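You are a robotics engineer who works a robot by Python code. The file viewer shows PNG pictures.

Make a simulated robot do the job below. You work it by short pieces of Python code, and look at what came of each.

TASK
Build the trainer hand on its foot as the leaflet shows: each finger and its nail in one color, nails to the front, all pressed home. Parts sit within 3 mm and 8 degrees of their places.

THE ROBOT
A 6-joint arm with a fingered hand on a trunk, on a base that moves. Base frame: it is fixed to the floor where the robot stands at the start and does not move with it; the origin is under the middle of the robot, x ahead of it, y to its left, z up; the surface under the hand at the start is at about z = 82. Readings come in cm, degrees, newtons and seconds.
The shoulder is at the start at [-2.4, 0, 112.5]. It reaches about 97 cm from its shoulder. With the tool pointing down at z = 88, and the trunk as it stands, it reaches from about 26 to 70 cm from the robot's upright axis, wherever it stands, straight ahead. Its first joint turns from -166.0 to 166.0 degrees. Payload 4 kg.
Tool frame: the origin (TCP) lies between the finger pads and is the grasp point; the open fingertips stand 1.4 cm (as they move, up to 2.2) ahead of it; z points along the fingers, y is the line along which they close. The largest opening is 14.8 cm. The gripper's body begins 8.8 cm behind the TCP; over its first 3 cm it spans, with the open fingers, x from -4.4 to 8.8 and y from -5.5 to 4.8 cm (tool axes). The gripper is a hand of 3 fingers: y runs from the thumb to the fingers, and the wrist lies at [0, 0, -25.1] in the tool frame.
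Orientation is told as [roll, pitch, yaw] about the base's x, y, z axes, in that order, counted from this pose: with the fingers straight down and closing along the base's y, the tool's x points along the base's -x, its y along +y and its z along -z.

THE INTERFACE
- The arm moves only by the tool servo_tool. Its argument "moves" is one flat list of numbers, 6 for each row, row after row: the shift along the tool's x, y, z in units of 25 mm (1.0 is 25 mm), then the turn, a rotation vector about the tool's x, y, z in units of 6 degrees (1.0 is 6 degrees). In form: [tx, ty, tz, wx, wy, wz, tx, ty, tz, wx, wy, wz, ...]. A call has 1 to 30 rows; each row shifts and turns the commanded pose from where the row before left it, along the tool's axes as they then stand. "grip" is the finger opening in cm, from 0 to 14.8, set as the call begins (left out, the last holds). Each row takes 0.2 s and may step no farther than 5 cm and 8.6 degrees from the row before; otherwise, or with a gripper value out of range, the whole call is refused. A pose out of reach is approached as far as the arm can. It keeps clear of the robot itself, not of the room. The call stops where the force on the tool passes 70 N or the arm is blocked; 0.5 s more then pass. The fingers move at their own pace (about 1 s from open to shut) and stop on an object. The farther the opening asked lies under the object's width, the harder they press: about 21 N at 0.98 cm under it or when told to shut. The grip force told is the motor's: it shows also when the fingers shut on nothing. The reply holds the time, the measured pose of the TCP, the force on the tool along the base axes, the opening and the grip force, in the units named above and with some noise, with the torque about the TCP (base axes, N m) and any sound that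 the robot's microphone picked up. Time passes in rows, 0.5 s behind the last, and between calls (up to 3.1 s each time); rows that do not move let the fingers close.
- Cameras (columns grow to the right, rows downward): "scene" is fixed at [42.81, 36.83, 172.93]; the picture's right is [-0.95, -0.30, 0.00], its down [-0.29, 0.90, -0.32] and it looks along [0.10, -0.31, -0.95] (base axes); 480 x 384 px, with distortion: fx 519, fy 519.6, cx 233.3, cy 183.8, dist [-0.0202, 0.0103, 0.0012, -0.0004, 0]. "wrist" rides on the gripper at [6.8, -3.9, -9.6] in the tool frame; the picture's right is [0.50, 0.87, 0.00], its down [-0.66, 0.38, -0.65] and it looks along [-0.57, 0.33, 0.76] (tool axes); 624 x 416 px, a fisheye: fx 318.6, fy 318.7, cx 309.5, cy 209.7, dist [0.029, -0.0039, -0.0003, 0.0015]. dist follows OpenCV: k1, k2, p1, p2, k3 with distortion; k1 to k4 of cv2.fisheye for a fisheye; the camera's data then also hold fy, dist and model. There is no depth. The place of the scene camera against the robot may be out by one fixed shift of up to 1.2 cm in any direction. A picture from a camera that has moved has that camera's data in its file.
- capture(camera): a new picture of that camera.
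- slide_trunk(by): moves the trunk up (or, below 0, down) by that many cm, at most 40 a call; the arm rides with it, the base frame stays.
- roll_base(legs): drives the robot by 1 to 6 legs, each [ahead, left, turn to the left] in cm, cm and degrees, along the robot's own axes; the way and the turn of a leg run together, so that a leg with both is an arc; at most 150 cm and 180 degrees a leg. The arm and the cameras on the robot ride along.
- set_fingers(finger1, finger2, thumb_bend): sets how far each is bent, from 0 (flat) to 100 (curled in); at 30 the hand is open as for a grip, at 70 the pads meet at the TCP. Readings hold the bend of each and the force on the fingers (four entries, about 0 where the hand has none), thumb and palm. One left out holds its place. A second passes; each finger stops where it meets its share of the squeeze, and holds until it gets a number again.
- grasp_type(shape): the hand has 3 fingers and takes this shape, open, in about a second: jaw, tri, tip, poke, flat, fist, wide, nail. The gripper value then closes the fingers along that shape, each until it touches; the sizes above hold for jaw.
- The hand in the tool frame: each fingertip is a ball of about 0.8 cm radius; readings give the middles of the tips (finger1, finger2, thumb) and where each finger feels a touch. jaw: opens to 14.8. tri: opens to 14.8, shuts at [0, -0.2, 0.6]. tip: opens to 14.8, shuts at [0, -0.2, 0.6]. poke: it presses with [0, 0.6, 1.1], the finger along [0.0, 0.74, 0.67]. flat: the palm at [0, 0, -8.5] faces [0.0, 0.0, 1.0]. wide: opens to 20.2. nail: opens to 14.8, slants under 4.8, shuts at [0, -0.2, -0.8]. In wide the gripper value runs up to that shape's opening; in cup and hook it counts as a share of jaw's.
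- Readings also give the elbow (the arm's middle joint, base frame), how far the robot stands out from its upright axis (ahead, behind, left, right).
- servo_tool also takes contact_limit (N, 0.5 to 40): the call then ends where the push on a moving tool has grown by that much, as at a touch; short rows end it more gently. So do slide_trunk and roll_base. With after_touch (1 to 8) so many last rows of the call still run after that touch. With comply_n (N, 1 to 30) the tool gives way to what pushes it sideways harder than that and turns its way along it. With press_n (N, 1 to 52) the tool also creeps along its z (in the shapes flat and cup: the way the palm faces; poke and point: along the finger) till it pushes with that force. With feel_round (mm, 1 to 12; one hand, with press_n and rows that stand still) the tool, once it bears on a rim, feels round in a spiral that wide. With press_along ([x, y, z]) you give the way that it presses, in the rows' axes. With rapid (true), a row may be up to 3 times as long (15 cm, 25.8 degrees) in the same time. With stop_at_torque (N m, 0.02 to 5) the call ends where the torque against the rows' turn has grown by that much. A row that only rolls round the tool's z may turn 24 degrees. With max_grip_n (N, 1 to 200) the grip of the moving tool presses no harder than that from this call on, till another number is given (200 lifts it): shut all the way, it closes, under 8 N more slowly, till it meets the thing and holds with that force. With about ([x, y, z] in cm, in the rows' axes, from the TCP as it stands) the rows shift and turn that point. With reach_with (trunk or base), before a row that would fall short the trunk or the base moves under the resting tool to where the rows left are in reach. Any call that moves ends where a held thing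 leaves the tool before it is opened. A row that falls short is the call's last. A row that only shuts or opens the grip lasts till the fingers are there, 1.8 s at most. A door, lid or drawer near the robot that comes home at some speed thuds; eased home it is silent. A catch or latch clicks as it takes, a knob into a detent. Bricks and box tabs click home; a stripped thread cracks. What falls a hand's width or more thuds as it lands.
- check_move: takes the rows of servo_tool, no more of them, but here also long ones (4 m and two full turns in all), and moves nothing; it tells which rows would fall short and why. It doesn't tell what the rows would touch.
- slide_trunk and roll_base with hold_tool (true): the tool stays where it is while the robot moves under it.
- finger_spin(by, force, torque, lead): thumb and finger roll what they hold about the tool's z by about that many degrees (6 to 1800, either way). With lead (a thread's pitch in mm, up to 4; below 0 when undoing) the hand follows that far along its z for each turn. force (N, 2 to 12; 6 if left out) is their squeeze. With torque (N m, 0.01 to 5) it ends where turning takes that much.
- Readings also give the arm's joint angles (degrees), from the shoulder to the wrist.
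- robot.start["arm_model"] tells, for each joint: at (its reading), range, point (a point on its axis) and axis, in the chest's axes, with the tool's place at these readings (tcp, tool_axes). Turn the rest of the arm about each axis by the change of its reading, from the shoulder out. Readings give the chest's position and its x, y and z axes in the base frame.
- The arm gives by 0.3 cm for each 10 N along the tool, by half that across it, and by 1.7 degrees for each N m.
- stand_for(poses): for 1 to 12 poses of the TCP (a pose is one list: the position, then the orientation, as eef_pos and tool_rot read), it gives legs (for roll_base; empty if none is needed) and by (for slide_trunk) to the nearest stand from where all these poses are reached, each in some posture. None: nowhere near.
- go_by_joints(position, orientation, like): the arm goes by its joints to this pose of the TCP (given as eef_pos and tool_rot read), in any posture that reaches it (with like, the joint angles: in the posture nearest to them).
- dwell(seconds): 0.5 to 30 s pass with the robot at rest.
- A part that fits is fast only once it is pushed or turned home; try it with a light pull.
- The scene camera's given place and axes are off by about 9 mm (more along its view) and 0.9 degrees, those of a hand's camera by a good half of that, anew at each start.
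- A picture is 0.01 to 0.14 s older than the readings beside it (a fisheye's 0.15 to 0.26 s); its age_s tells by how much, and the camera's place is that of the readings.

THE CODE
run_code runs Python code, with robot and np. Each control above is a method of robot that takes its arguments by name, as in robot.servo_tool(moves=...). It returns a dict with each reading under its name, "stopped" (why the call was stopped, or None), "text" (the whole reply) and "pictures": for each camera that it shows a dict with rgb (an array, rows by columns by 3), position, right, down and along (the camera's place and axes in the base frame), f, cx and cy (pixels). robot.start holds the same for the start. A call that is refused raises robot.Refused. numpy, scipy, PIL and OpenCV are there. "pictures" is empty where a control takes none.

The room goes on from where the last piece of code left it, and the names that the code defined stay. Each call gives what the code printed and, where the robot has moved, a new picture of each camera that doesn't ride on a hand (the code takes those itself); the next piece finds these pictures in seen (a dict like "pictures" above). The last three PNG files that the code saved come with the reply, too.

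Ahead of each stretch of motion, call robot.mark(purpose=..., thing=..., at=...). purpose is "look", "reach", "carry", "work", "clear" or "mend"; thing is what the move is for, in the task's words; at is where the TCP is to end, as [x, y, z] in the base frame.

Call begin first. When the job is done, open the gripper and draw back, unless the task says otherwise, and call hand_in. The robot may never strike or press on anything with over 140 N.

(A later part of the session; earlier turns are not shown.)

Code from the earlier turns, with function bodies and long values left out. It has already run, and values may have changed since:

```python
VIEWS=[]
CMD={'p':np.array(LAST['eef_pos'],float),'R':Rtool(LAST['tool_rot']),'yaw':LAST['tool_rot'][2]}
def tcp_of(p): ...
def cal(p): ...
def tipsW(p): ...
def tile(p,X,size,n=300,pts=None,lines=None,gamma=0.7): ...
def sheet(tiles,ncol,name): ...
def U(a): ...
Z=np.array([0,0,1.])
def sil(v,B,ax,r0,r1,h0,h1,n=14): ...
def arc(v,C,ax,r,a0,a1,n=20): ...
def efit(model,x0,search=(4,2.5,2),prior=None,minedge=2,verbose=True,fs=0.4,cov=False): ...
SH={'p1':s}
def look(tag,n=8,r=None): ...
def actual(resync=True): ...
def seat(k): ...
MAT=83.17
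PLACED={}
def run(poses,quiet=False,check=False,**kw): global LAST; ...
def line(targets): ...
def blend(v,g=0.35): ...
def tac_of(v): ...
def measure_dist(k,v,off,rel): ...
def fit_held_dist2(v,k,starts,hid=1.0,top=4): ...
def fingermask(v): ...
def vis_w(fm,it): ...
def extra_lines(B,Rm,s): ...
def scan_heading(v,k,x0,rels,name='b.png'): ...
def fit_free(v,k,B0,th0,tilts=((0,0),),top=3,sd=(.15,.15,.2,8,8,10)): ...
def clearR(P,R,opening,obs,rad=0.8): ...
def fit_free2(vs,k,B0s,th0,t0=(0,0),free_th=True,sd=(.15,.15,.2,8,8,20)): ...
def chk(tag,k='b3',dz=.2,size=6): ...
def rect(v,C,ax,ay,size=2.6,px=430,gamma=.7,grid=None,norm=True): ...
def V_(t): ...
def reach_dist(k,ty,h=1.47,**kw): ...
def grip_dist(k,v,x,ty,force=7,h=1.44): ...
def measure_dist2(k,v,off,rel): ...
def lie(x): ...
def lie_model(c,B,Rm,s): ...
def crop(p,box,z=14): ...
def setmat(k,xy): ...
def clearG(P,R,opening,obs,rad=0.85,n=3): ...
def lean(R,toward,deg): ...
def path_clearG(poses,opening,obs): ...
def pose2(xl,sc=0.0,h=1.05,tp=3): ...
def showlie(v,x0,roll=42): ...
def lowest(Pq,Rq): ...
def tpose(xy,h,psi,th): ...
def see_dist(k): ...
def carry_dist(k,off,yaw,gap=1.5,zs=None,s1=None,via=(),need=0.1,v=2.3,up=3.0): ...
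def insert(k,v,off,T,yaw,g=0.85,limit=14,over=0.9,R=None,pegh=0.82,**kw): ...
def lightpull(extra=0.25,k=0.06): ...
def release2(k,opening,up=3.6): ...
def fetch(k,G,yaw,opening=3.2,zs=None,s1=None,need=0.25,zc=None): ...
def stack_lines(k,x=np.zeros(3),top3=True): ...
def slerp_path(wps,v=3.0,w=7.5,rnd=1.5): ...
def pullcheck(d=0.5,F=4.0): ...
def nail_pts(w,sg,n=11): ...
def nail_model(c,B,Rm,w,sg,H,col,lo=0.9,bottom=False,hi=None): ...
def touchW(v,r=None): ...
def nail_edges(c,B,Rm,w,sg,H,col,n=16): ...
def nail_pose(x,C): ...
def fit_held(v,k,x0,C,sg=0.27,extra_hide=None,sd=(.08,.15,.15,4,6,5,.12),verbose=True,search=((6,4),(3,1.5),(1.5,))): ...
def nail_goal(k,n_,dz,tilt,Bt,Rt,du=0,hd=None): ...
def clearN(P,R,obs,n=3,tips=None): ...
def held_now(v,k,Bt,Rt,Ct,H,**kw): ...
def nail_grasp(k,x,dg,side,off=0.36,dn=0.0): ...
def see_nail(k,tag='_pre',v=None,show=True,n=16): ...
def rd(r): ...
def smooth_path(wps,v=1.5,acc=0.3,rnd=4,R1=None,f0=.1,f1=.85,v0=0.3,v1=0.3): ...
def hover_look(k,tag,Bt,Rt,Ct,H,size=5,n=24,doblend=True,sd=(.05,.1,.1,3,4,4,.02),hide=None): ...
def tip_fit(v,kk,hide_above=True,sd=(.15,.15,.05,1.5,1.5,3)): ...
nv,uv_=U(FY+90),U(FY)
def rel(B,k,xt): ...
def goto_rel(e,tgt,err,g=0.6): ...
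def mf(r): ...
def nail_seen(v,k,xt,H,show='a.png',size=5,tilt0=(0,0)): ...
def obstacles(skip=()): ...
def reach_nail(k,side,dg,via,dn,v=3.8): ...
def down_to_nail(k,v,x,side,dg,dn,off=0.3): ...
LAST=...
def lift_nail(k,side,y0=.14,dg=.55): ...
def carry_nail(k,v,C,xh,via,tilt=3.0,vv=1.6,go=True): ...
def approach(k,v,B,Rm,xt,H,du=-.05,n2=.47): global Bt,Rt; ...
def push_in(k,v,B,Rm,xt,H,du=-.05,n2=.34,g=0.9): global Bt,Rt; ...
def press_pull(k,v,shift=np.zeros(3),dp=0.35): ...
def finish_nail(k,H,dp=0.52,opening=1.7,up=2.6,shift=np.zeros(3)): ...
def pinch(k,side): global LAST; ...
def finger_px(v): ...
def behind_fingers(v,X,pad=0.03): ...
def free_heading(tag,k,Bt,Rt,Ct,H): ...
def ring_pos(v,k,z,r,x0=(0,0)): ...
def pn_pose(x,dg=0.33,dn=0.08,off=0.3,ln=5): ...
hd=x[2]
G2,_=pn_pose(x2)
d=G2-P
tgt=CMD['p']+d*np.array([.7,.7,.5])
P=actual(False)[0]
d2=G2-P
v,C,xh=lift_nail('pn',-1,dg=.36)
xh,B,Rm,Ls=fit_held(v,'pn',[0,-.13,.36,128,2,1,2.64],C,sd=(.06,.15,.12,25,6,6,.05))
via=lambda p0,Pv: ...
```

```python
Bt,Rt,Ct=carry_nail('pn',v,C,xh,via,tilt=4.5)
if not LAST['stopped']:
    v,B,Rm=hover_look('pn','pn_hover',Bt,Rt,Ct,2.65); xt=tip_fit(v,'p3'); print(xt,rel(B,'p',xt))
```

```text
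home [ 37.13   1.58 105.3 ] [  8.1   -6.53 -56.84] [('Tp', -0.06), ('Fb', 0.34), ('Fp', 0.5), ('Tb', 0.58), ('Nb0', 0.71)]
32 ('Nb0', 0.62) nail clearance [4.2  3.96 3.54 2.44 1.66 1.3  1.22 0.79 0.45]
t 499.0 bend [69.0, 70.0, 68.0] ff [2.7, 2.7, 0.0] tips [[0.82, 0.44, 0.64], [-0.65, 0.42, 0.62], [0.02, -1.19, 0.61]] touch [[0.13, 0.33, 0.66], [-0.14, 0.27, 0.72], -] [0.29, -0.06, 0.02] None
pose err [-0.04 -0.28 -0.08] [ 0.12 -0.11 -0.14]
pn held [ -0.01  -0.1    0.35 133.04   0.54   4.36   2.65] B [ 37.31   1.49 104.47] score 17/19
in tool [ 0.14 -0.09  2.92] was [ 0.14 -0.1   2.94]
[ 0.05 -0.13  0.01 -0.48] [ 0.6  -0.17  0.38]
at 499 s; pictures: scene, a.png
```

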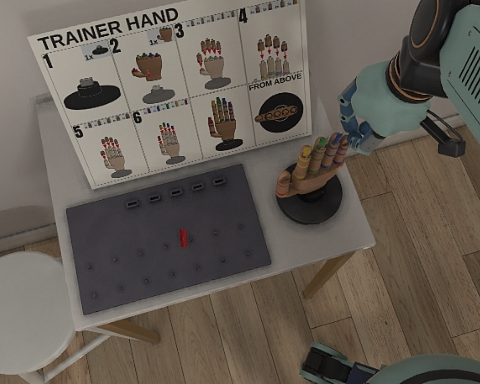

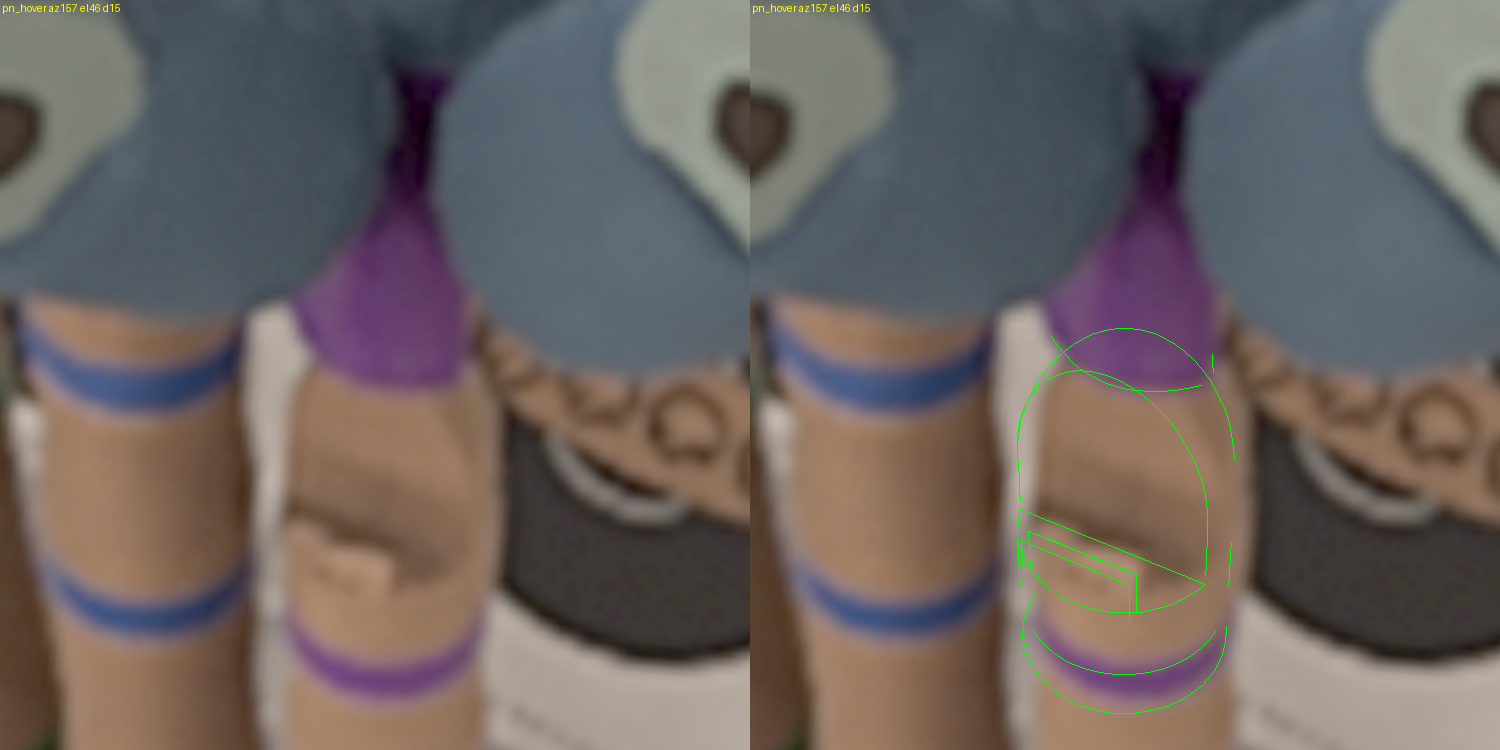

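```python
v,B,Rm,xt=approach('pn',v,B,Rm,xt,2.65,du=-.05,n2=.42); P,R=tcp_of(v); print('grip',rel(P+R@Ct,'p',xt))
```

```text
t 500.6 bend [69.0, 70.0, 68.0] ff [2.7, 2.7, 0.0] tips [[0.82, 0.44, 0.64], [-0.65, 0.42, 0.62], [0.02, -1.19, 0.61]] touch [[0.23, 0.27, 0.8], [-0.11, 0.3, 0.72], -] [-0.08, 0.12, -0.29] None
pose err [ 0.13 -0.    0.04] [ 0.08 -0.07 -0.06]
pn held [ -0.01  -0.11   0.36 134.73   0.78   3.16   2.65] B [ 37.63   1.56 103.31] score 17/20
in tool [ 0.18 -0.1   2.91] was [ 0.14 -0.09  2.92]
[ 0.14  0.01  0.01 -1.24] [ 0.4  -0.04 -0.78]
grip [0.53 0.09 1.51]
at 501 s; pictures: scene, a.png
```

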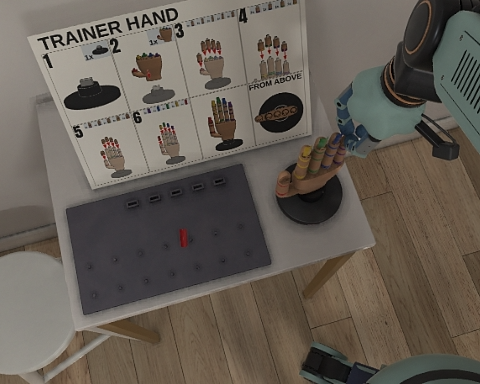

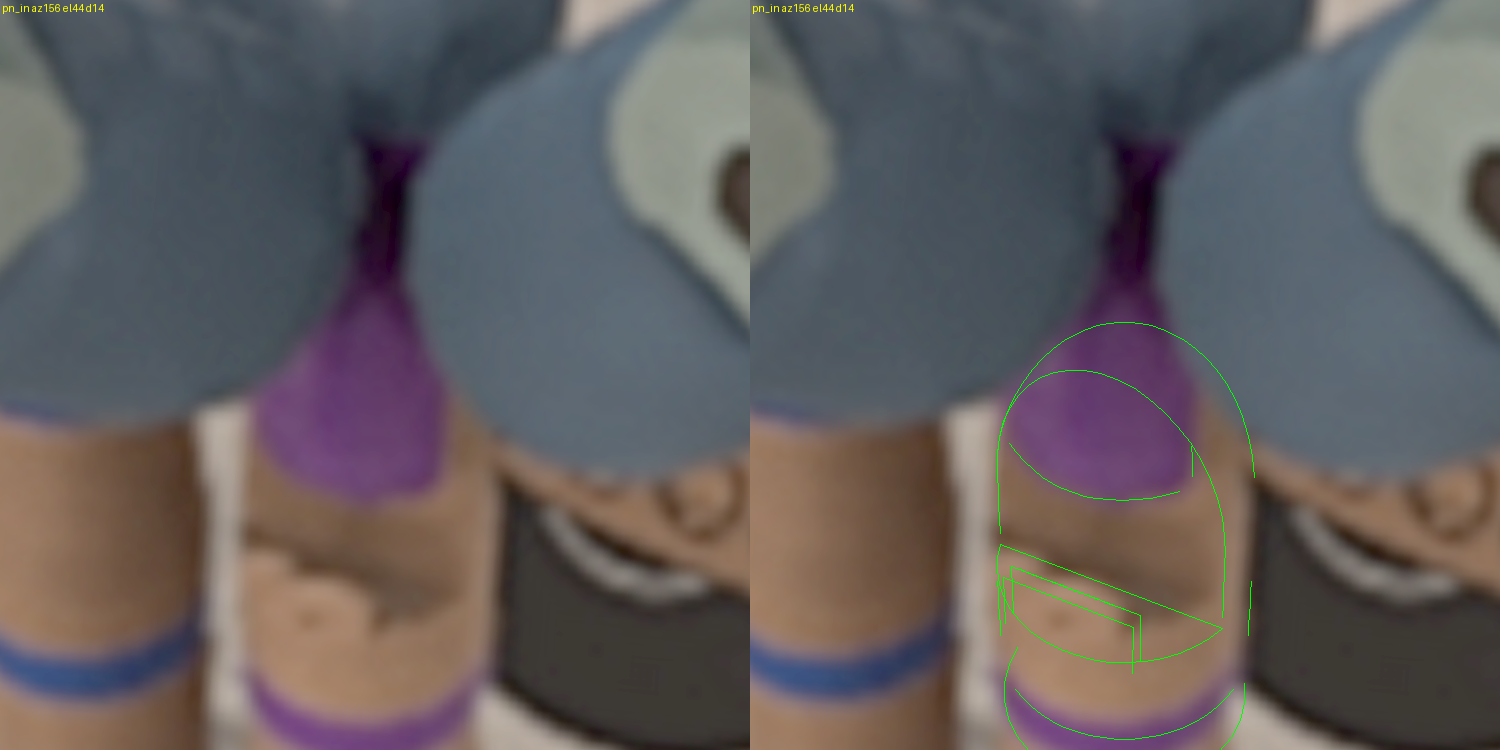

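```python
v,B,Rm,xt=push_in('pn',v,B,Rm,xt,2.65,du=-.05,n2=.35)
```

```text
t 503.1 [37.05, 1.42, 105.2] [8.0, -6.6, -56.7] F [1.1, 0.9, 0.8] open 0.38 ff [3.3, 3.4, 0.0] STOP stopped in row 10: the force on the tool changed by as much  | touch: [[0.21, 0.29, 0.7], [-0.05, 0.32, 0.66], -] | heard: snap
pn held [ -0.    -0.11   0.39 135.22   0.45   4.78   2.65] B [ 37.49   1.43 102.35] score 13/18
in tool [ 0.11 -0.08  2.88] was [ 0.18 -0.1   2.91]
[-0.12 -0.04 -0.01 -0.19] [ 0.26 -0.01 -1.72] rigid [ 0.33 -0.02 -1.76]
at 503 s; pictures: scene, a.png
```

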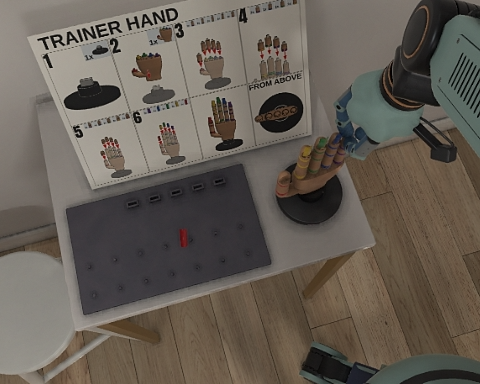

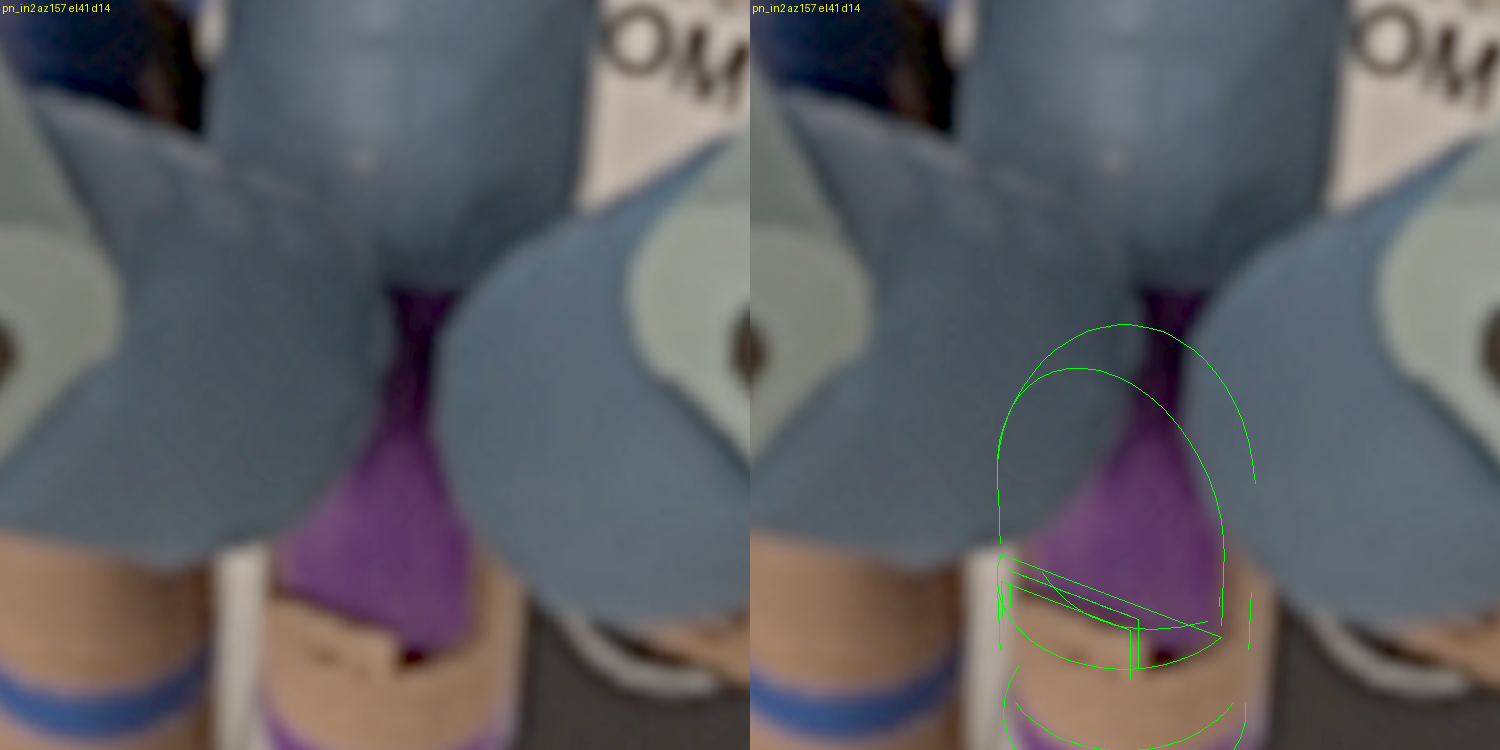

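```python
press_pull('pn',v,shift=uv_*0.2-nv*0.1,dp=0.28)
for t in ('pn_press','pn_pull'): print(tip_fit(V_(t),'p3'))
```

```text
t 504.2 [37.32, 1.41, 105.11] [8.0, -6.7, -56.7] F [-0.2, -0.3, 5.2] open 0.39 ff [4.1, 4.3, 0.1]  | mean force: [-0.39, 0.05, 4.84] | touch: [[0.23, 0.25, 0.61], [-0.13, 0.26, 0.62], -]
t 505.7 [37.42, 1.54, 105.55] [8.0, -6.6, -56.7] F [-0.6, 0.1, -0.2] open 0.39 ff [1.8, 1.8, 0.1]  | mean force: [0.06, 0.54, 0.14] | touch: [[0.08, 0.27, 0.78], [-0.08, 0.32, 0.92], -]
105.16004472261761 105.50321254693523
[ 0.06 -0.11 -0.   -0.07]
[ 0.05 -0.   -0.02 -0.07]
at 506 s; pictures: scene, a.png
```

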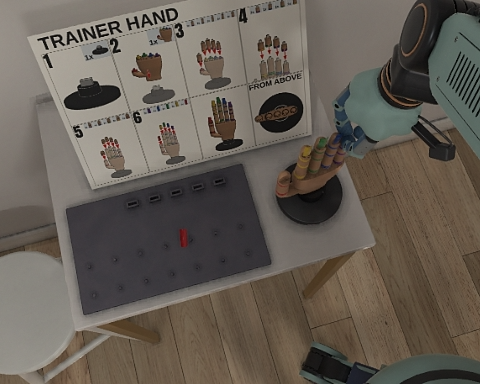

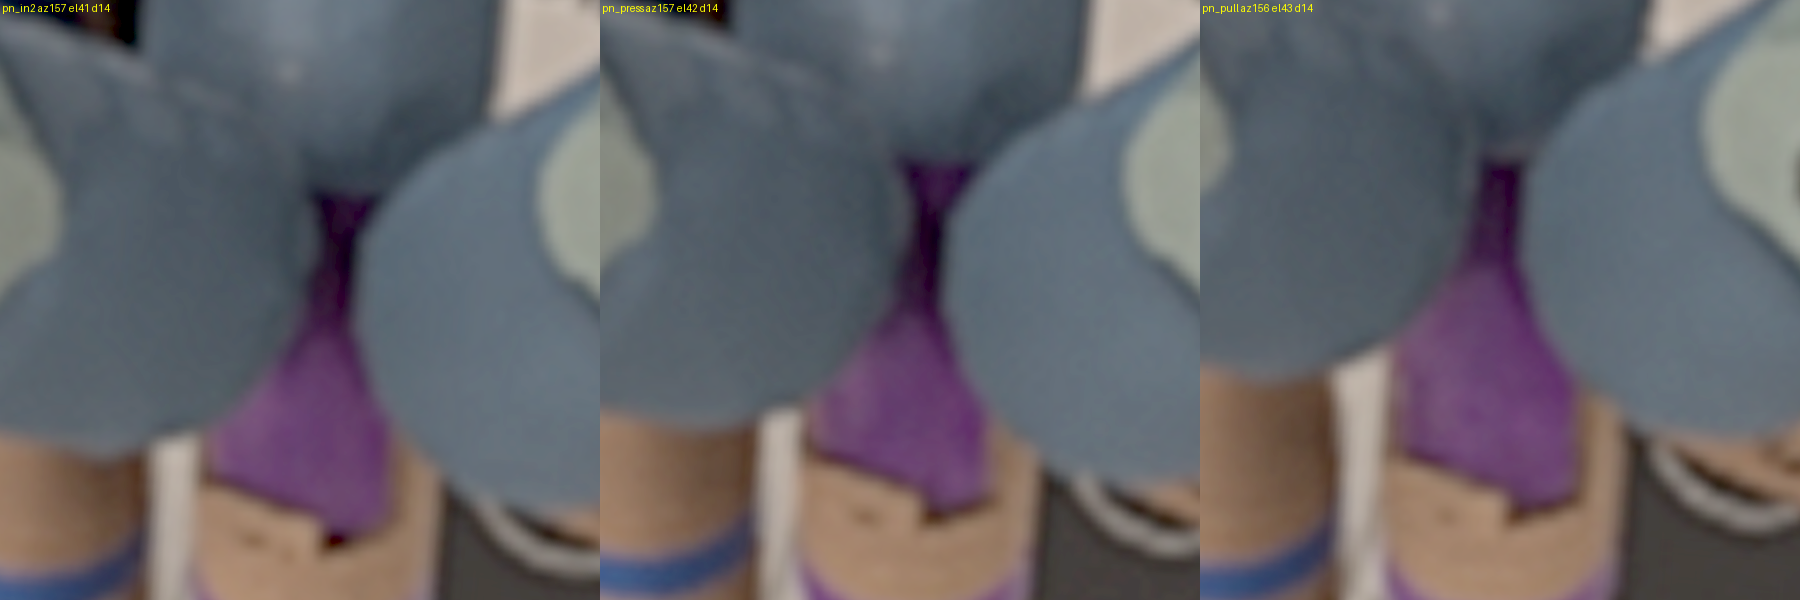

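```python
print(CMD['p'],LAST['clock'],LAST['eef_pos'])
v,xn=finish_nail('pn',2.65,dp=0.36,opening=1.1,up=2.8)
```

```text
[ 37.46   1.53 105.39] 505.7 [37.42, 1.54, 105.55]
t 507.2 [37.45, 1.41, 105.33] [7.9, -6.9, -56.7] F [0.3, -0.1, 6.1] open 0.33 ff [3.0, 4.3, 1.1]  | mean force: [0.17, 0.42, 6.22] | touch: [[0.1, 0.36, 0.72], [-0.13, 0.34, 0.82], [-0.26, -0.58, 0.81]]
t 509.6 [37.47, 1.36, 107.84] [8.0, -6.7, -56.6] F [0.0, -0.2, -0.7] open 1.07 ff [0.1, 0.0, 0.0]  | mean force: [-0.49, 0.16, -0.12]
pose err [-0.02 -0.19  0.06] [ 0.04 -0.09 -0.09]
[ 0.15 -0.08 -0.    0.02]
pn off place (n,u,z,turn,side tilt,front tilt) [-0.   -0.06  0.01  2.46  0.58 -1.  ] score 58/65
at 510 s; pictures: scene, a.png
```

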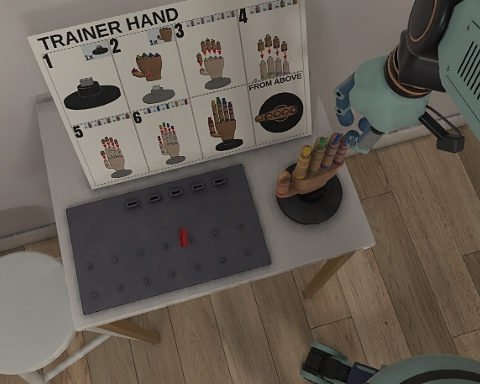

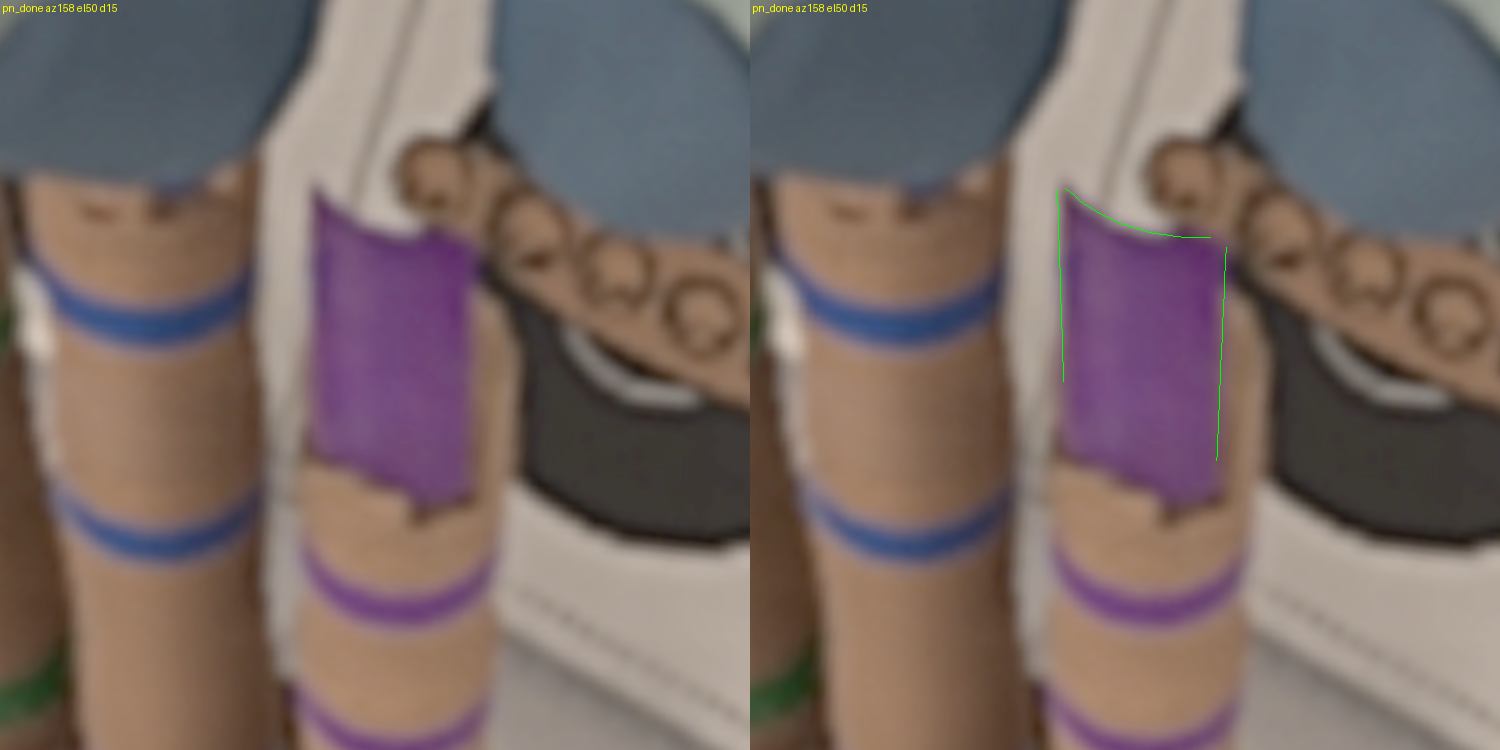

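```python
def ring_pos(v,kk,x0=(0,0)):
    c=cal(v); k=kk[0]; r=SH[kk][0]; B0=np.r_[seat(k)[:2],PLACED[kk]]
    def mod(x,W=None):
        B=B0+np.r_[x,0]; m=[(c,arc(c,B+Z*.02,Z,r-.02,-65,65,20),B+Z*2.5,k,1.0),(c,arc(c,B+Z*.5,Z,r,-65,65,20),B+Z*2.5,'-'+k,1.0)]+[(c,l,B+Z*.5,'skin',1.0) for l in sil(c,B,Z,r,r-.01,0.6,1.2,8)]
        return m if W is None else [it[:4]+(w,) for it,w in zip(m,W)]
    W=[1.*(~behind_fingers(v,it[1],.1)) for it in mod(np.array(x0,float))]
    x=efit(lambda x:mod(x,W),x0,search=(4,2,1.5),prior=lambda x:x/1.0,minedge=1.2,verbose=False); return x,[it[1] for it in mod(x)],sum(w.sum() for w in W)
ts=[]
for t in ('now','bn_hover','bn_done','pn_hover','pn_done','gn_done','yn_done'):
    w=V_(t); Ls=[]; s=t+': '; c=cal(w)
    for k in 'pbgy':
        a=c['position']-seat(k); a=np.r_[a[:2],0]; a/=np.linalg.norm(a); b=np.cross(Z,a); o=[]
        for j in '123':
            x,L,nw=ring_pos(w,k+j); Ls+=L; o.append('%+.2f/%+.2f'%(x@b[:2],x@a[:2]) if nw>30 else '   --/--   ')
        s+=k+' '+' '.join(o)+' | '
    print(s)
    if t in('pn_done','yn_done'): ts.append(tile(w,seat('b')-Z*3,11,850,lines=Ls,gamma=.7))
sheet(ts,2,'a.png')
```

```text
now: p -0.02/-0.06 -0.03/-0.18 -0.03/-0.15 | b +0.04/+0.03 +0.04/-0.12    --/--    | g +0.04/+0.03    --/--       --/--    | y +0.05/+0.06    --/--       --/--    | 
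bn_hover: p +0.00/-0.05 -0.04/-0.00 -0.04/-0.01 | b +0.06/-0.03 +0.04/+0.01 +0.10/-0.05 | g +0.11/+0.05 -0.09/-0.04 -0.10/-0.05 | y +0.09/+0.01 +0.03/-0.02 +0.04/-0.03 | 
bn_done: p -0.07/-0.03 -0.07/+0.00 -0.06/-0.01 | b -0.03/-0.04 +0.05/+0.02 +0.21/+0.01 | g +0.01/-0.01 -0.04/-0.06 -0.10/-0.06 | y +0.02/-0.02 -0.02/-0.02 +0.02/-0.04 | 
pn_hover: p +0.11/+0.04 +0.09/-0.11 +0.10/-0.09 | b +0.14/-0.05 +0.24/-0.03 +0.31/+0.02 | g +0.18/-0.00 +0.08/-0.11 +0.20/+0.03 | y +0.08/-0.03 +0.13/-0.03 +0.15/-0.08 | 
pn_done: p +0.02/-0.04 +0.03/-0.20 +0.03/-0.18 | b +0.10/+0.07 +0.11/-0.10 +0.23/-0.06 | g +0.13/+0.04 +0.01/-0.19 -0.01/-0.18 | y +0.10/+0.11 +0.08/-0.11 +0.10/-0.16 | 
gn_done: p -0.03/+0.06 -0.04/-0.05 +0.00/-0.06 | b -0.00/+0.09 -0.01/-0.07 -0.01/-0.14 | g +0.14/-0.02 -0.03/-0.02 -0.09/-0.01 | y -0.03/+0.09 +0.02/-0.05 +0.02/-0.09 | 
yn_done: p -0.02/+0.02 -0.05/-0.11 -0.05/-0.10 | b -0.07/+0.05 -0.11/-0.19    --/--    | g -0.02/+0.04 -0.01/-0.10 -0.07/-0.06 | y -0.08/+0.03 -0.04/-0.20 -0.09/-0.16 |
at 510 s; pictures: a.png
```

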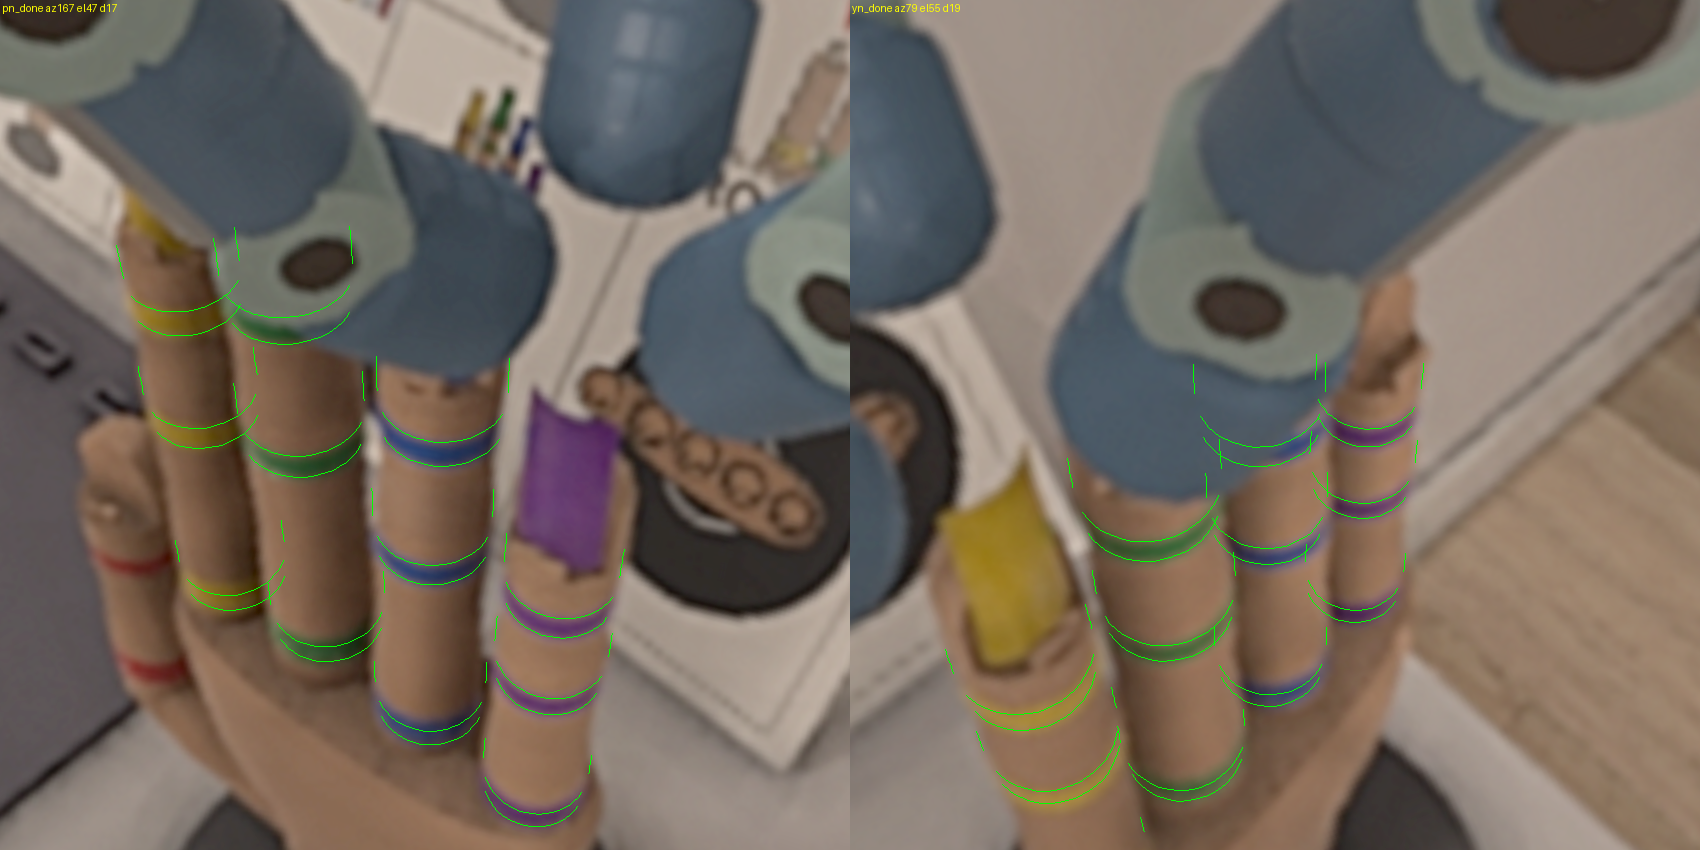

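```python
v=V_('pn_done'); P,R=tcp_of(v); T=tipsW(v); tb=tip_fit(v,'b3'); print(tb)
cb=seat('b')+np.r_[tb[:2],0]
print('tips rel blue axis (n,u,z)',np.c_[(T-cb)@nv,(T-cb)@uv_,T[:,2]])
f2t=np.array(v['read']['fingertips'][1])
def f2_at(n_,u_,z): return np.r_[(cb+nv*n_+uv_*u_)[:2],z]-R@f2t
obs=obstacles()
for uu in (-1.75,-1.4,-0.95):
    q=f2_at(-.35,uu,105.9); print(uu,q,clearN(q,R,obs,6))
```

```text
[ 0.03 -0.25 -0.   -0.36]
tips rel blue axis (n,u,z) [[  1.54  -1.38 107.22]
 [ -0.66  -1.7  107.51]
 [  0.55  -3.6  107.08]]
-1.75 [ 37.2    1.54 106.27] [('Np0', 0.3), ('Np2', 0.36), ('Fb', 0.38), ('Np1', 0.39), ('Tb', 0.6), ('Nb0', 0.7)]
-1.4 [ 37.46   1.77 106.27] [('Np0', 0.0), ('Fb', 0.06), ('Tb', 0.28), ('Np1', 0.36), ('Np2', 0.37), ('Nb0', 0.46)]
-0.95 [ 37.81   2.06 106.27] [('Fb', -0.31), ('Np0', -0.28), ('Tb', -0.13), ('Np1', -0.02), ('Nb0', 0.15), ('Np2', 0.33)]
at 510 s; pictures: none, as the robot has not moved
```

```python
tips24=np.array([[1.73,1.0,.6],[-1.73,1.0,.6],[0,-2.0,.6]]); f2t=tips24[1]
for uu in (-1.75,-1.4,-0.95):
    q=f2_at(-.3,uu,105.9); print(uu,q,clearN(q,R,obs,5,tips=tips24))
err=P-CMD['p']; Rc=CMD['R']
qa=f2_at(-.3,-1.8,105.9)-.6*err; qb=f2_at(-.3,-1.0,105.9)-.6*err
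robot.mark(purpose='mend',thing='ring finger (blue)',at=qb.tolist())
ps=line([(qa+Z*.8,Rc,0.5),(qa,Rc,0.4),(qb,Rc,0.16)])
r=run(ps+[ps[-1]]*2,grip=2.4,contact_limit=3.5)
w=look('b_nudge',16); print(tipsW(w)[1]-cb, (tipsW(w)[1]-cb)@uv_)
def lean_of(w,ks='pbgy'):
    s=w['tag']+': '; c=cal(w); Ls=[]
    for k in ks:
        a=c['position']-seat(k); a=np.r_[a[:2],0]; a/=np.linalg.norm(a); b=np.cross(Z,a); o=[]
        for j in '123':
            if k+j not in PLACED: continue
            x,L,nw=ring_pos(w,k+j); Ls+=L; o.append('%+.2f/%+.2f'%(x@b[:2],x@a[:2]) if nw>30 else '   --/--   ')
        s+=k+' '+' '.join(o)+' | '
    print(s); return Ls
Ls=lean_of(w); sheet([tile(w,seat('b')-Z*2.5,11,850,lines=Ls,gamma=.7)],1,'a.png')
```

```text
-1.75 [ 36.48   1.98 106.15] [('Np2', 0.32), ('Np1', 0.35), ('Fb', 0.36), ('Np0', 0.5), ('Tb', 0.59)]
-1.4 [ 36.74   2.2  106.15] [('Fb', 0.04), ('Tb', 0.26), ('Np2', 0.34), ('Nb0', 0.43), ('Np1', 0.47)]
-0.95 [ 37.08   2.5  106.15] [('Fb', -0.32), ('Tb', -0.15), ('Nb0', 0.11), ('Nb1', 0.4), ('Np2', 0.48)]
t 512.2 [37.09, 2.66, 106.15] [8.0, -6.7, -56.6] F [0.8, -0.2, -0.3] open 2.27 ff [0.0, 0.0, 0.0]  | mean force: [0.24, -0.42, 0.32]
[-0.6  -0.7  -0.31] -0.9119373414776609
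b_nudge: p -0.02/+0.07 -0.01/-0.11 +0.01/-0.10 | b -0.04/-0.06 -0.10/-0.09 -0.11/-0.06 | g +0.04/-0.02    --/--       --/--    | y +0.02/-0.06    --/--       --/--    |
at 512 s; pictures: scene, a.png
```

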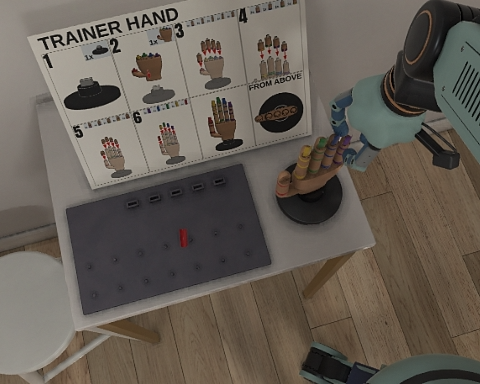

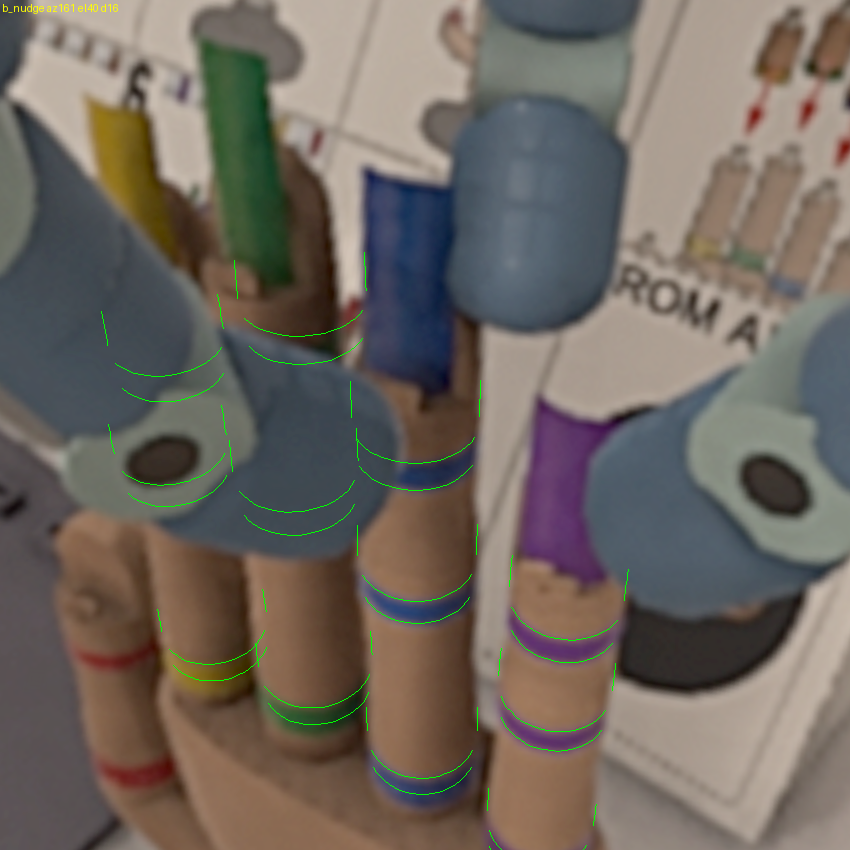

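```python
q=CMD['p']-uv_*0.6+Z*0.6
robot.mark(purpose='clear',thing='ring finger (blue)',at=q.tolist())
r=run(line([(CMD['p']-uv_*.35+Z*.1,Rc,0.35),(q,Rc,0.6)])+[(q,Rc)]*3)
w=look('b_nudged',24); blend(w); Ls=lean_of(w)
xt=tip_fit(w,'b3'); print(xt); xn=nail_seen(w,'bn',xt,3.0,show='b.png')
sheet([tile(w,seat('b')-Z*2.5,11,850,lines=Ls,gamma=.7)],1,'a.png')
```

```text
t 513.5 [36.54, 2.22, 106.66] [8.0, -6.7, -56.6] F [0.6, -0.2, 0.2] open 2.27 ff [0.1, 0.0, 0.0]  | mean force: [0.16, 0.19, 0.11]
pose err [-0.01  0.06 -0.05] [ 0.02 -0.04 -0.04]
b_nudged: p -0.08/-0.04 -0.06/-0.07 -0.03/-0.06 | b -0.05/-0.04 -0.11/-0.04    --/--    | g +0.04/+0.02    --/--       --/--    | y -0.01/-0.02 -0.05/+0.04    --/--    | 
[0.05 0.16 0.   0.  ]
bn off place (n,u,z,turn,side tilt,front tilt) [ 0.   -0.12 -0.    3.36 -0.17  0.98] score 33/64
at 514 s; pictures: scene, b.png, a.png
```

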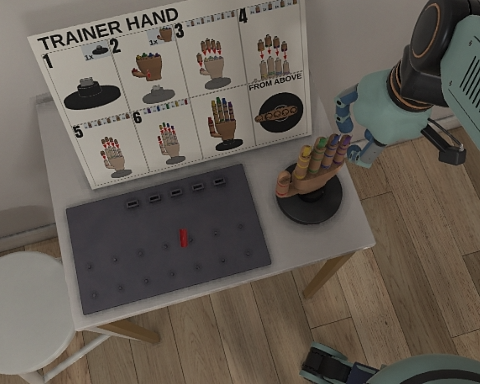

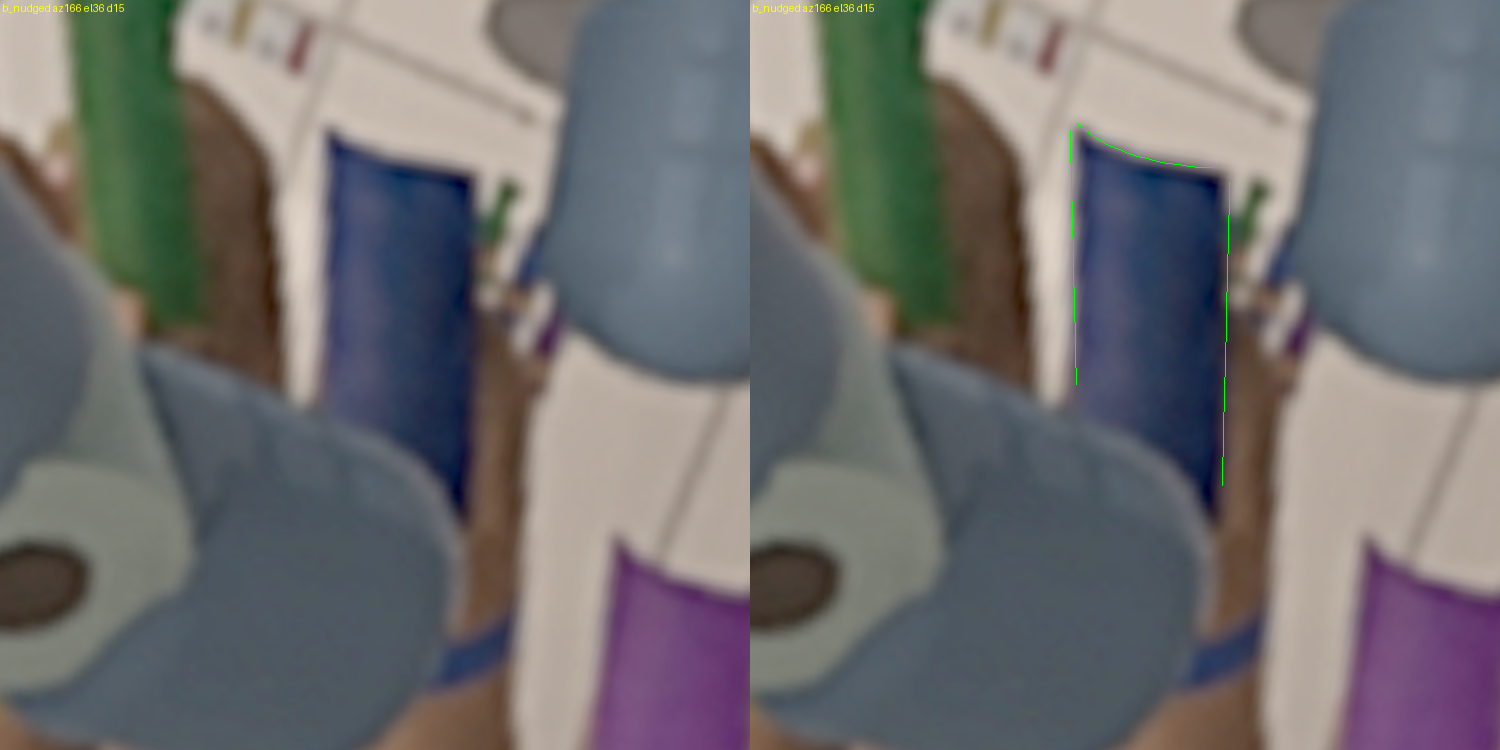

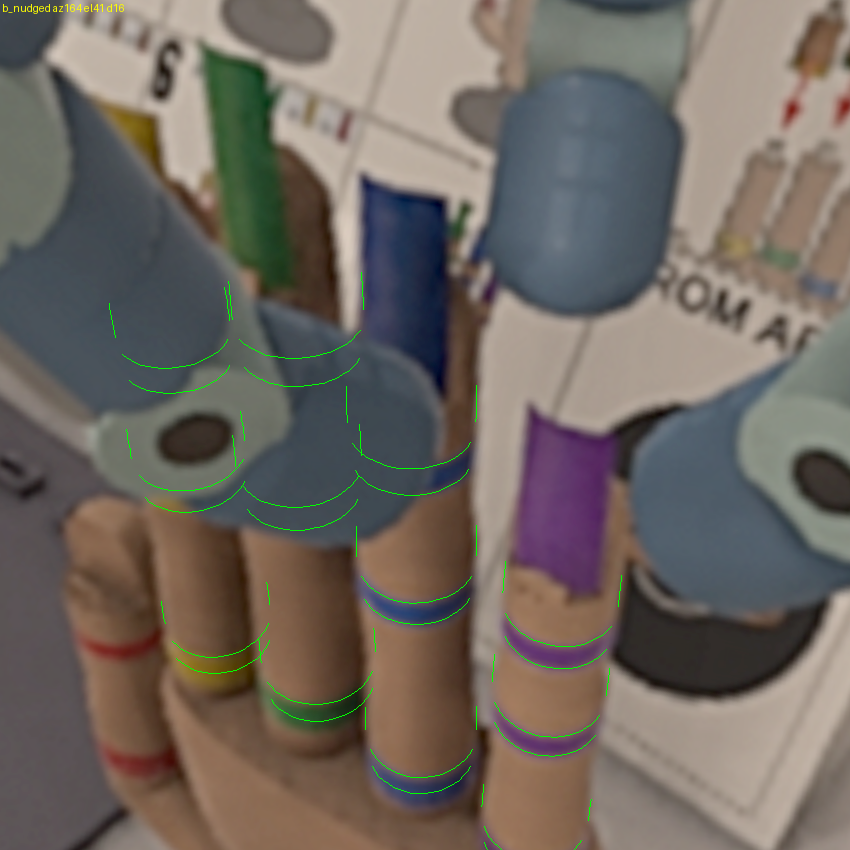

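```python
ts=[]
for t in ('yn_pre','yn_lift','yn_grip','pn_pre','pn_lift','bn_lift','gn_done','yn_done'):
    w=V_(t); ts.append(tile(w,np.array([59.2,18.2,MAT+.1]),5,450,gamma=.65))
sheet(ts,4,'a.png')
print([ (w['tag'],w['read'].get('shape')) for w in VIEWS if w['read'].get('shape') not in ('jaw',None)])
```

```text
[('r3_pinch', 'fingers'), ('r3_pinch2', 'fingers'), ('r3_pinch3', 'fingers'), ('r3_tilt', 'fingers'), ('r3_down', 'fingers'), ('rn_grip', 'fingers'), ('rn_lift', 'fingers'), ('rn_lift2', 'fingers'), ('rn_hover', 'fingers'), ('rn_drop', 'fingers'), ('gn_grip', 'fingers'), ('gn_grip', 'fingers'), ('gn_l0', 'fingers'), ('gn_l1', 'fingers'), ('gn_l2', 'fingers'), ('gn_lift', 'fingers'), ('gn_hover', 'fingers'), ('gn_in', 'fingers'), ('gn_in2', 'fingers'), ('gn_press', 'fingers'), ('gn_pull', 'fingers'), ('yn_grip', 'fingers'), ('yn_lift', 'fingers'), ('yn_hover', 'fingers'), ('yn_in', 'fingers'), ('yn_in2', 'fingers'), ('yn_press', 'fingers'), ('yn_pull', 'fingers'), ('bn_grip', 'fingers'), ('bn_lift', 'fingers'), ('bn_hover', 'fingers'), ('bn_in', 'fingers'), ('bn_in2', 'fingers'), ('bn_in3', 'fingers'), ('bn_pull', 'fingers'), ('bn_in4', 'fingers'), ('bn_in5', 'fingers'), ('bn_press', 'fingers'), ('bn_pull', 'fingers'), ('pn_grip', 'fingers'), ('pn_lift', 'fingers'), ('pn_hover', 'fingers'), ('pn_in', 'fingers'), ('pn_in2', 'fingers'), ('pn_press', 'fingers'), ('pn_pull', 'fingers')]
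at 514 s; pictures: a.png
```

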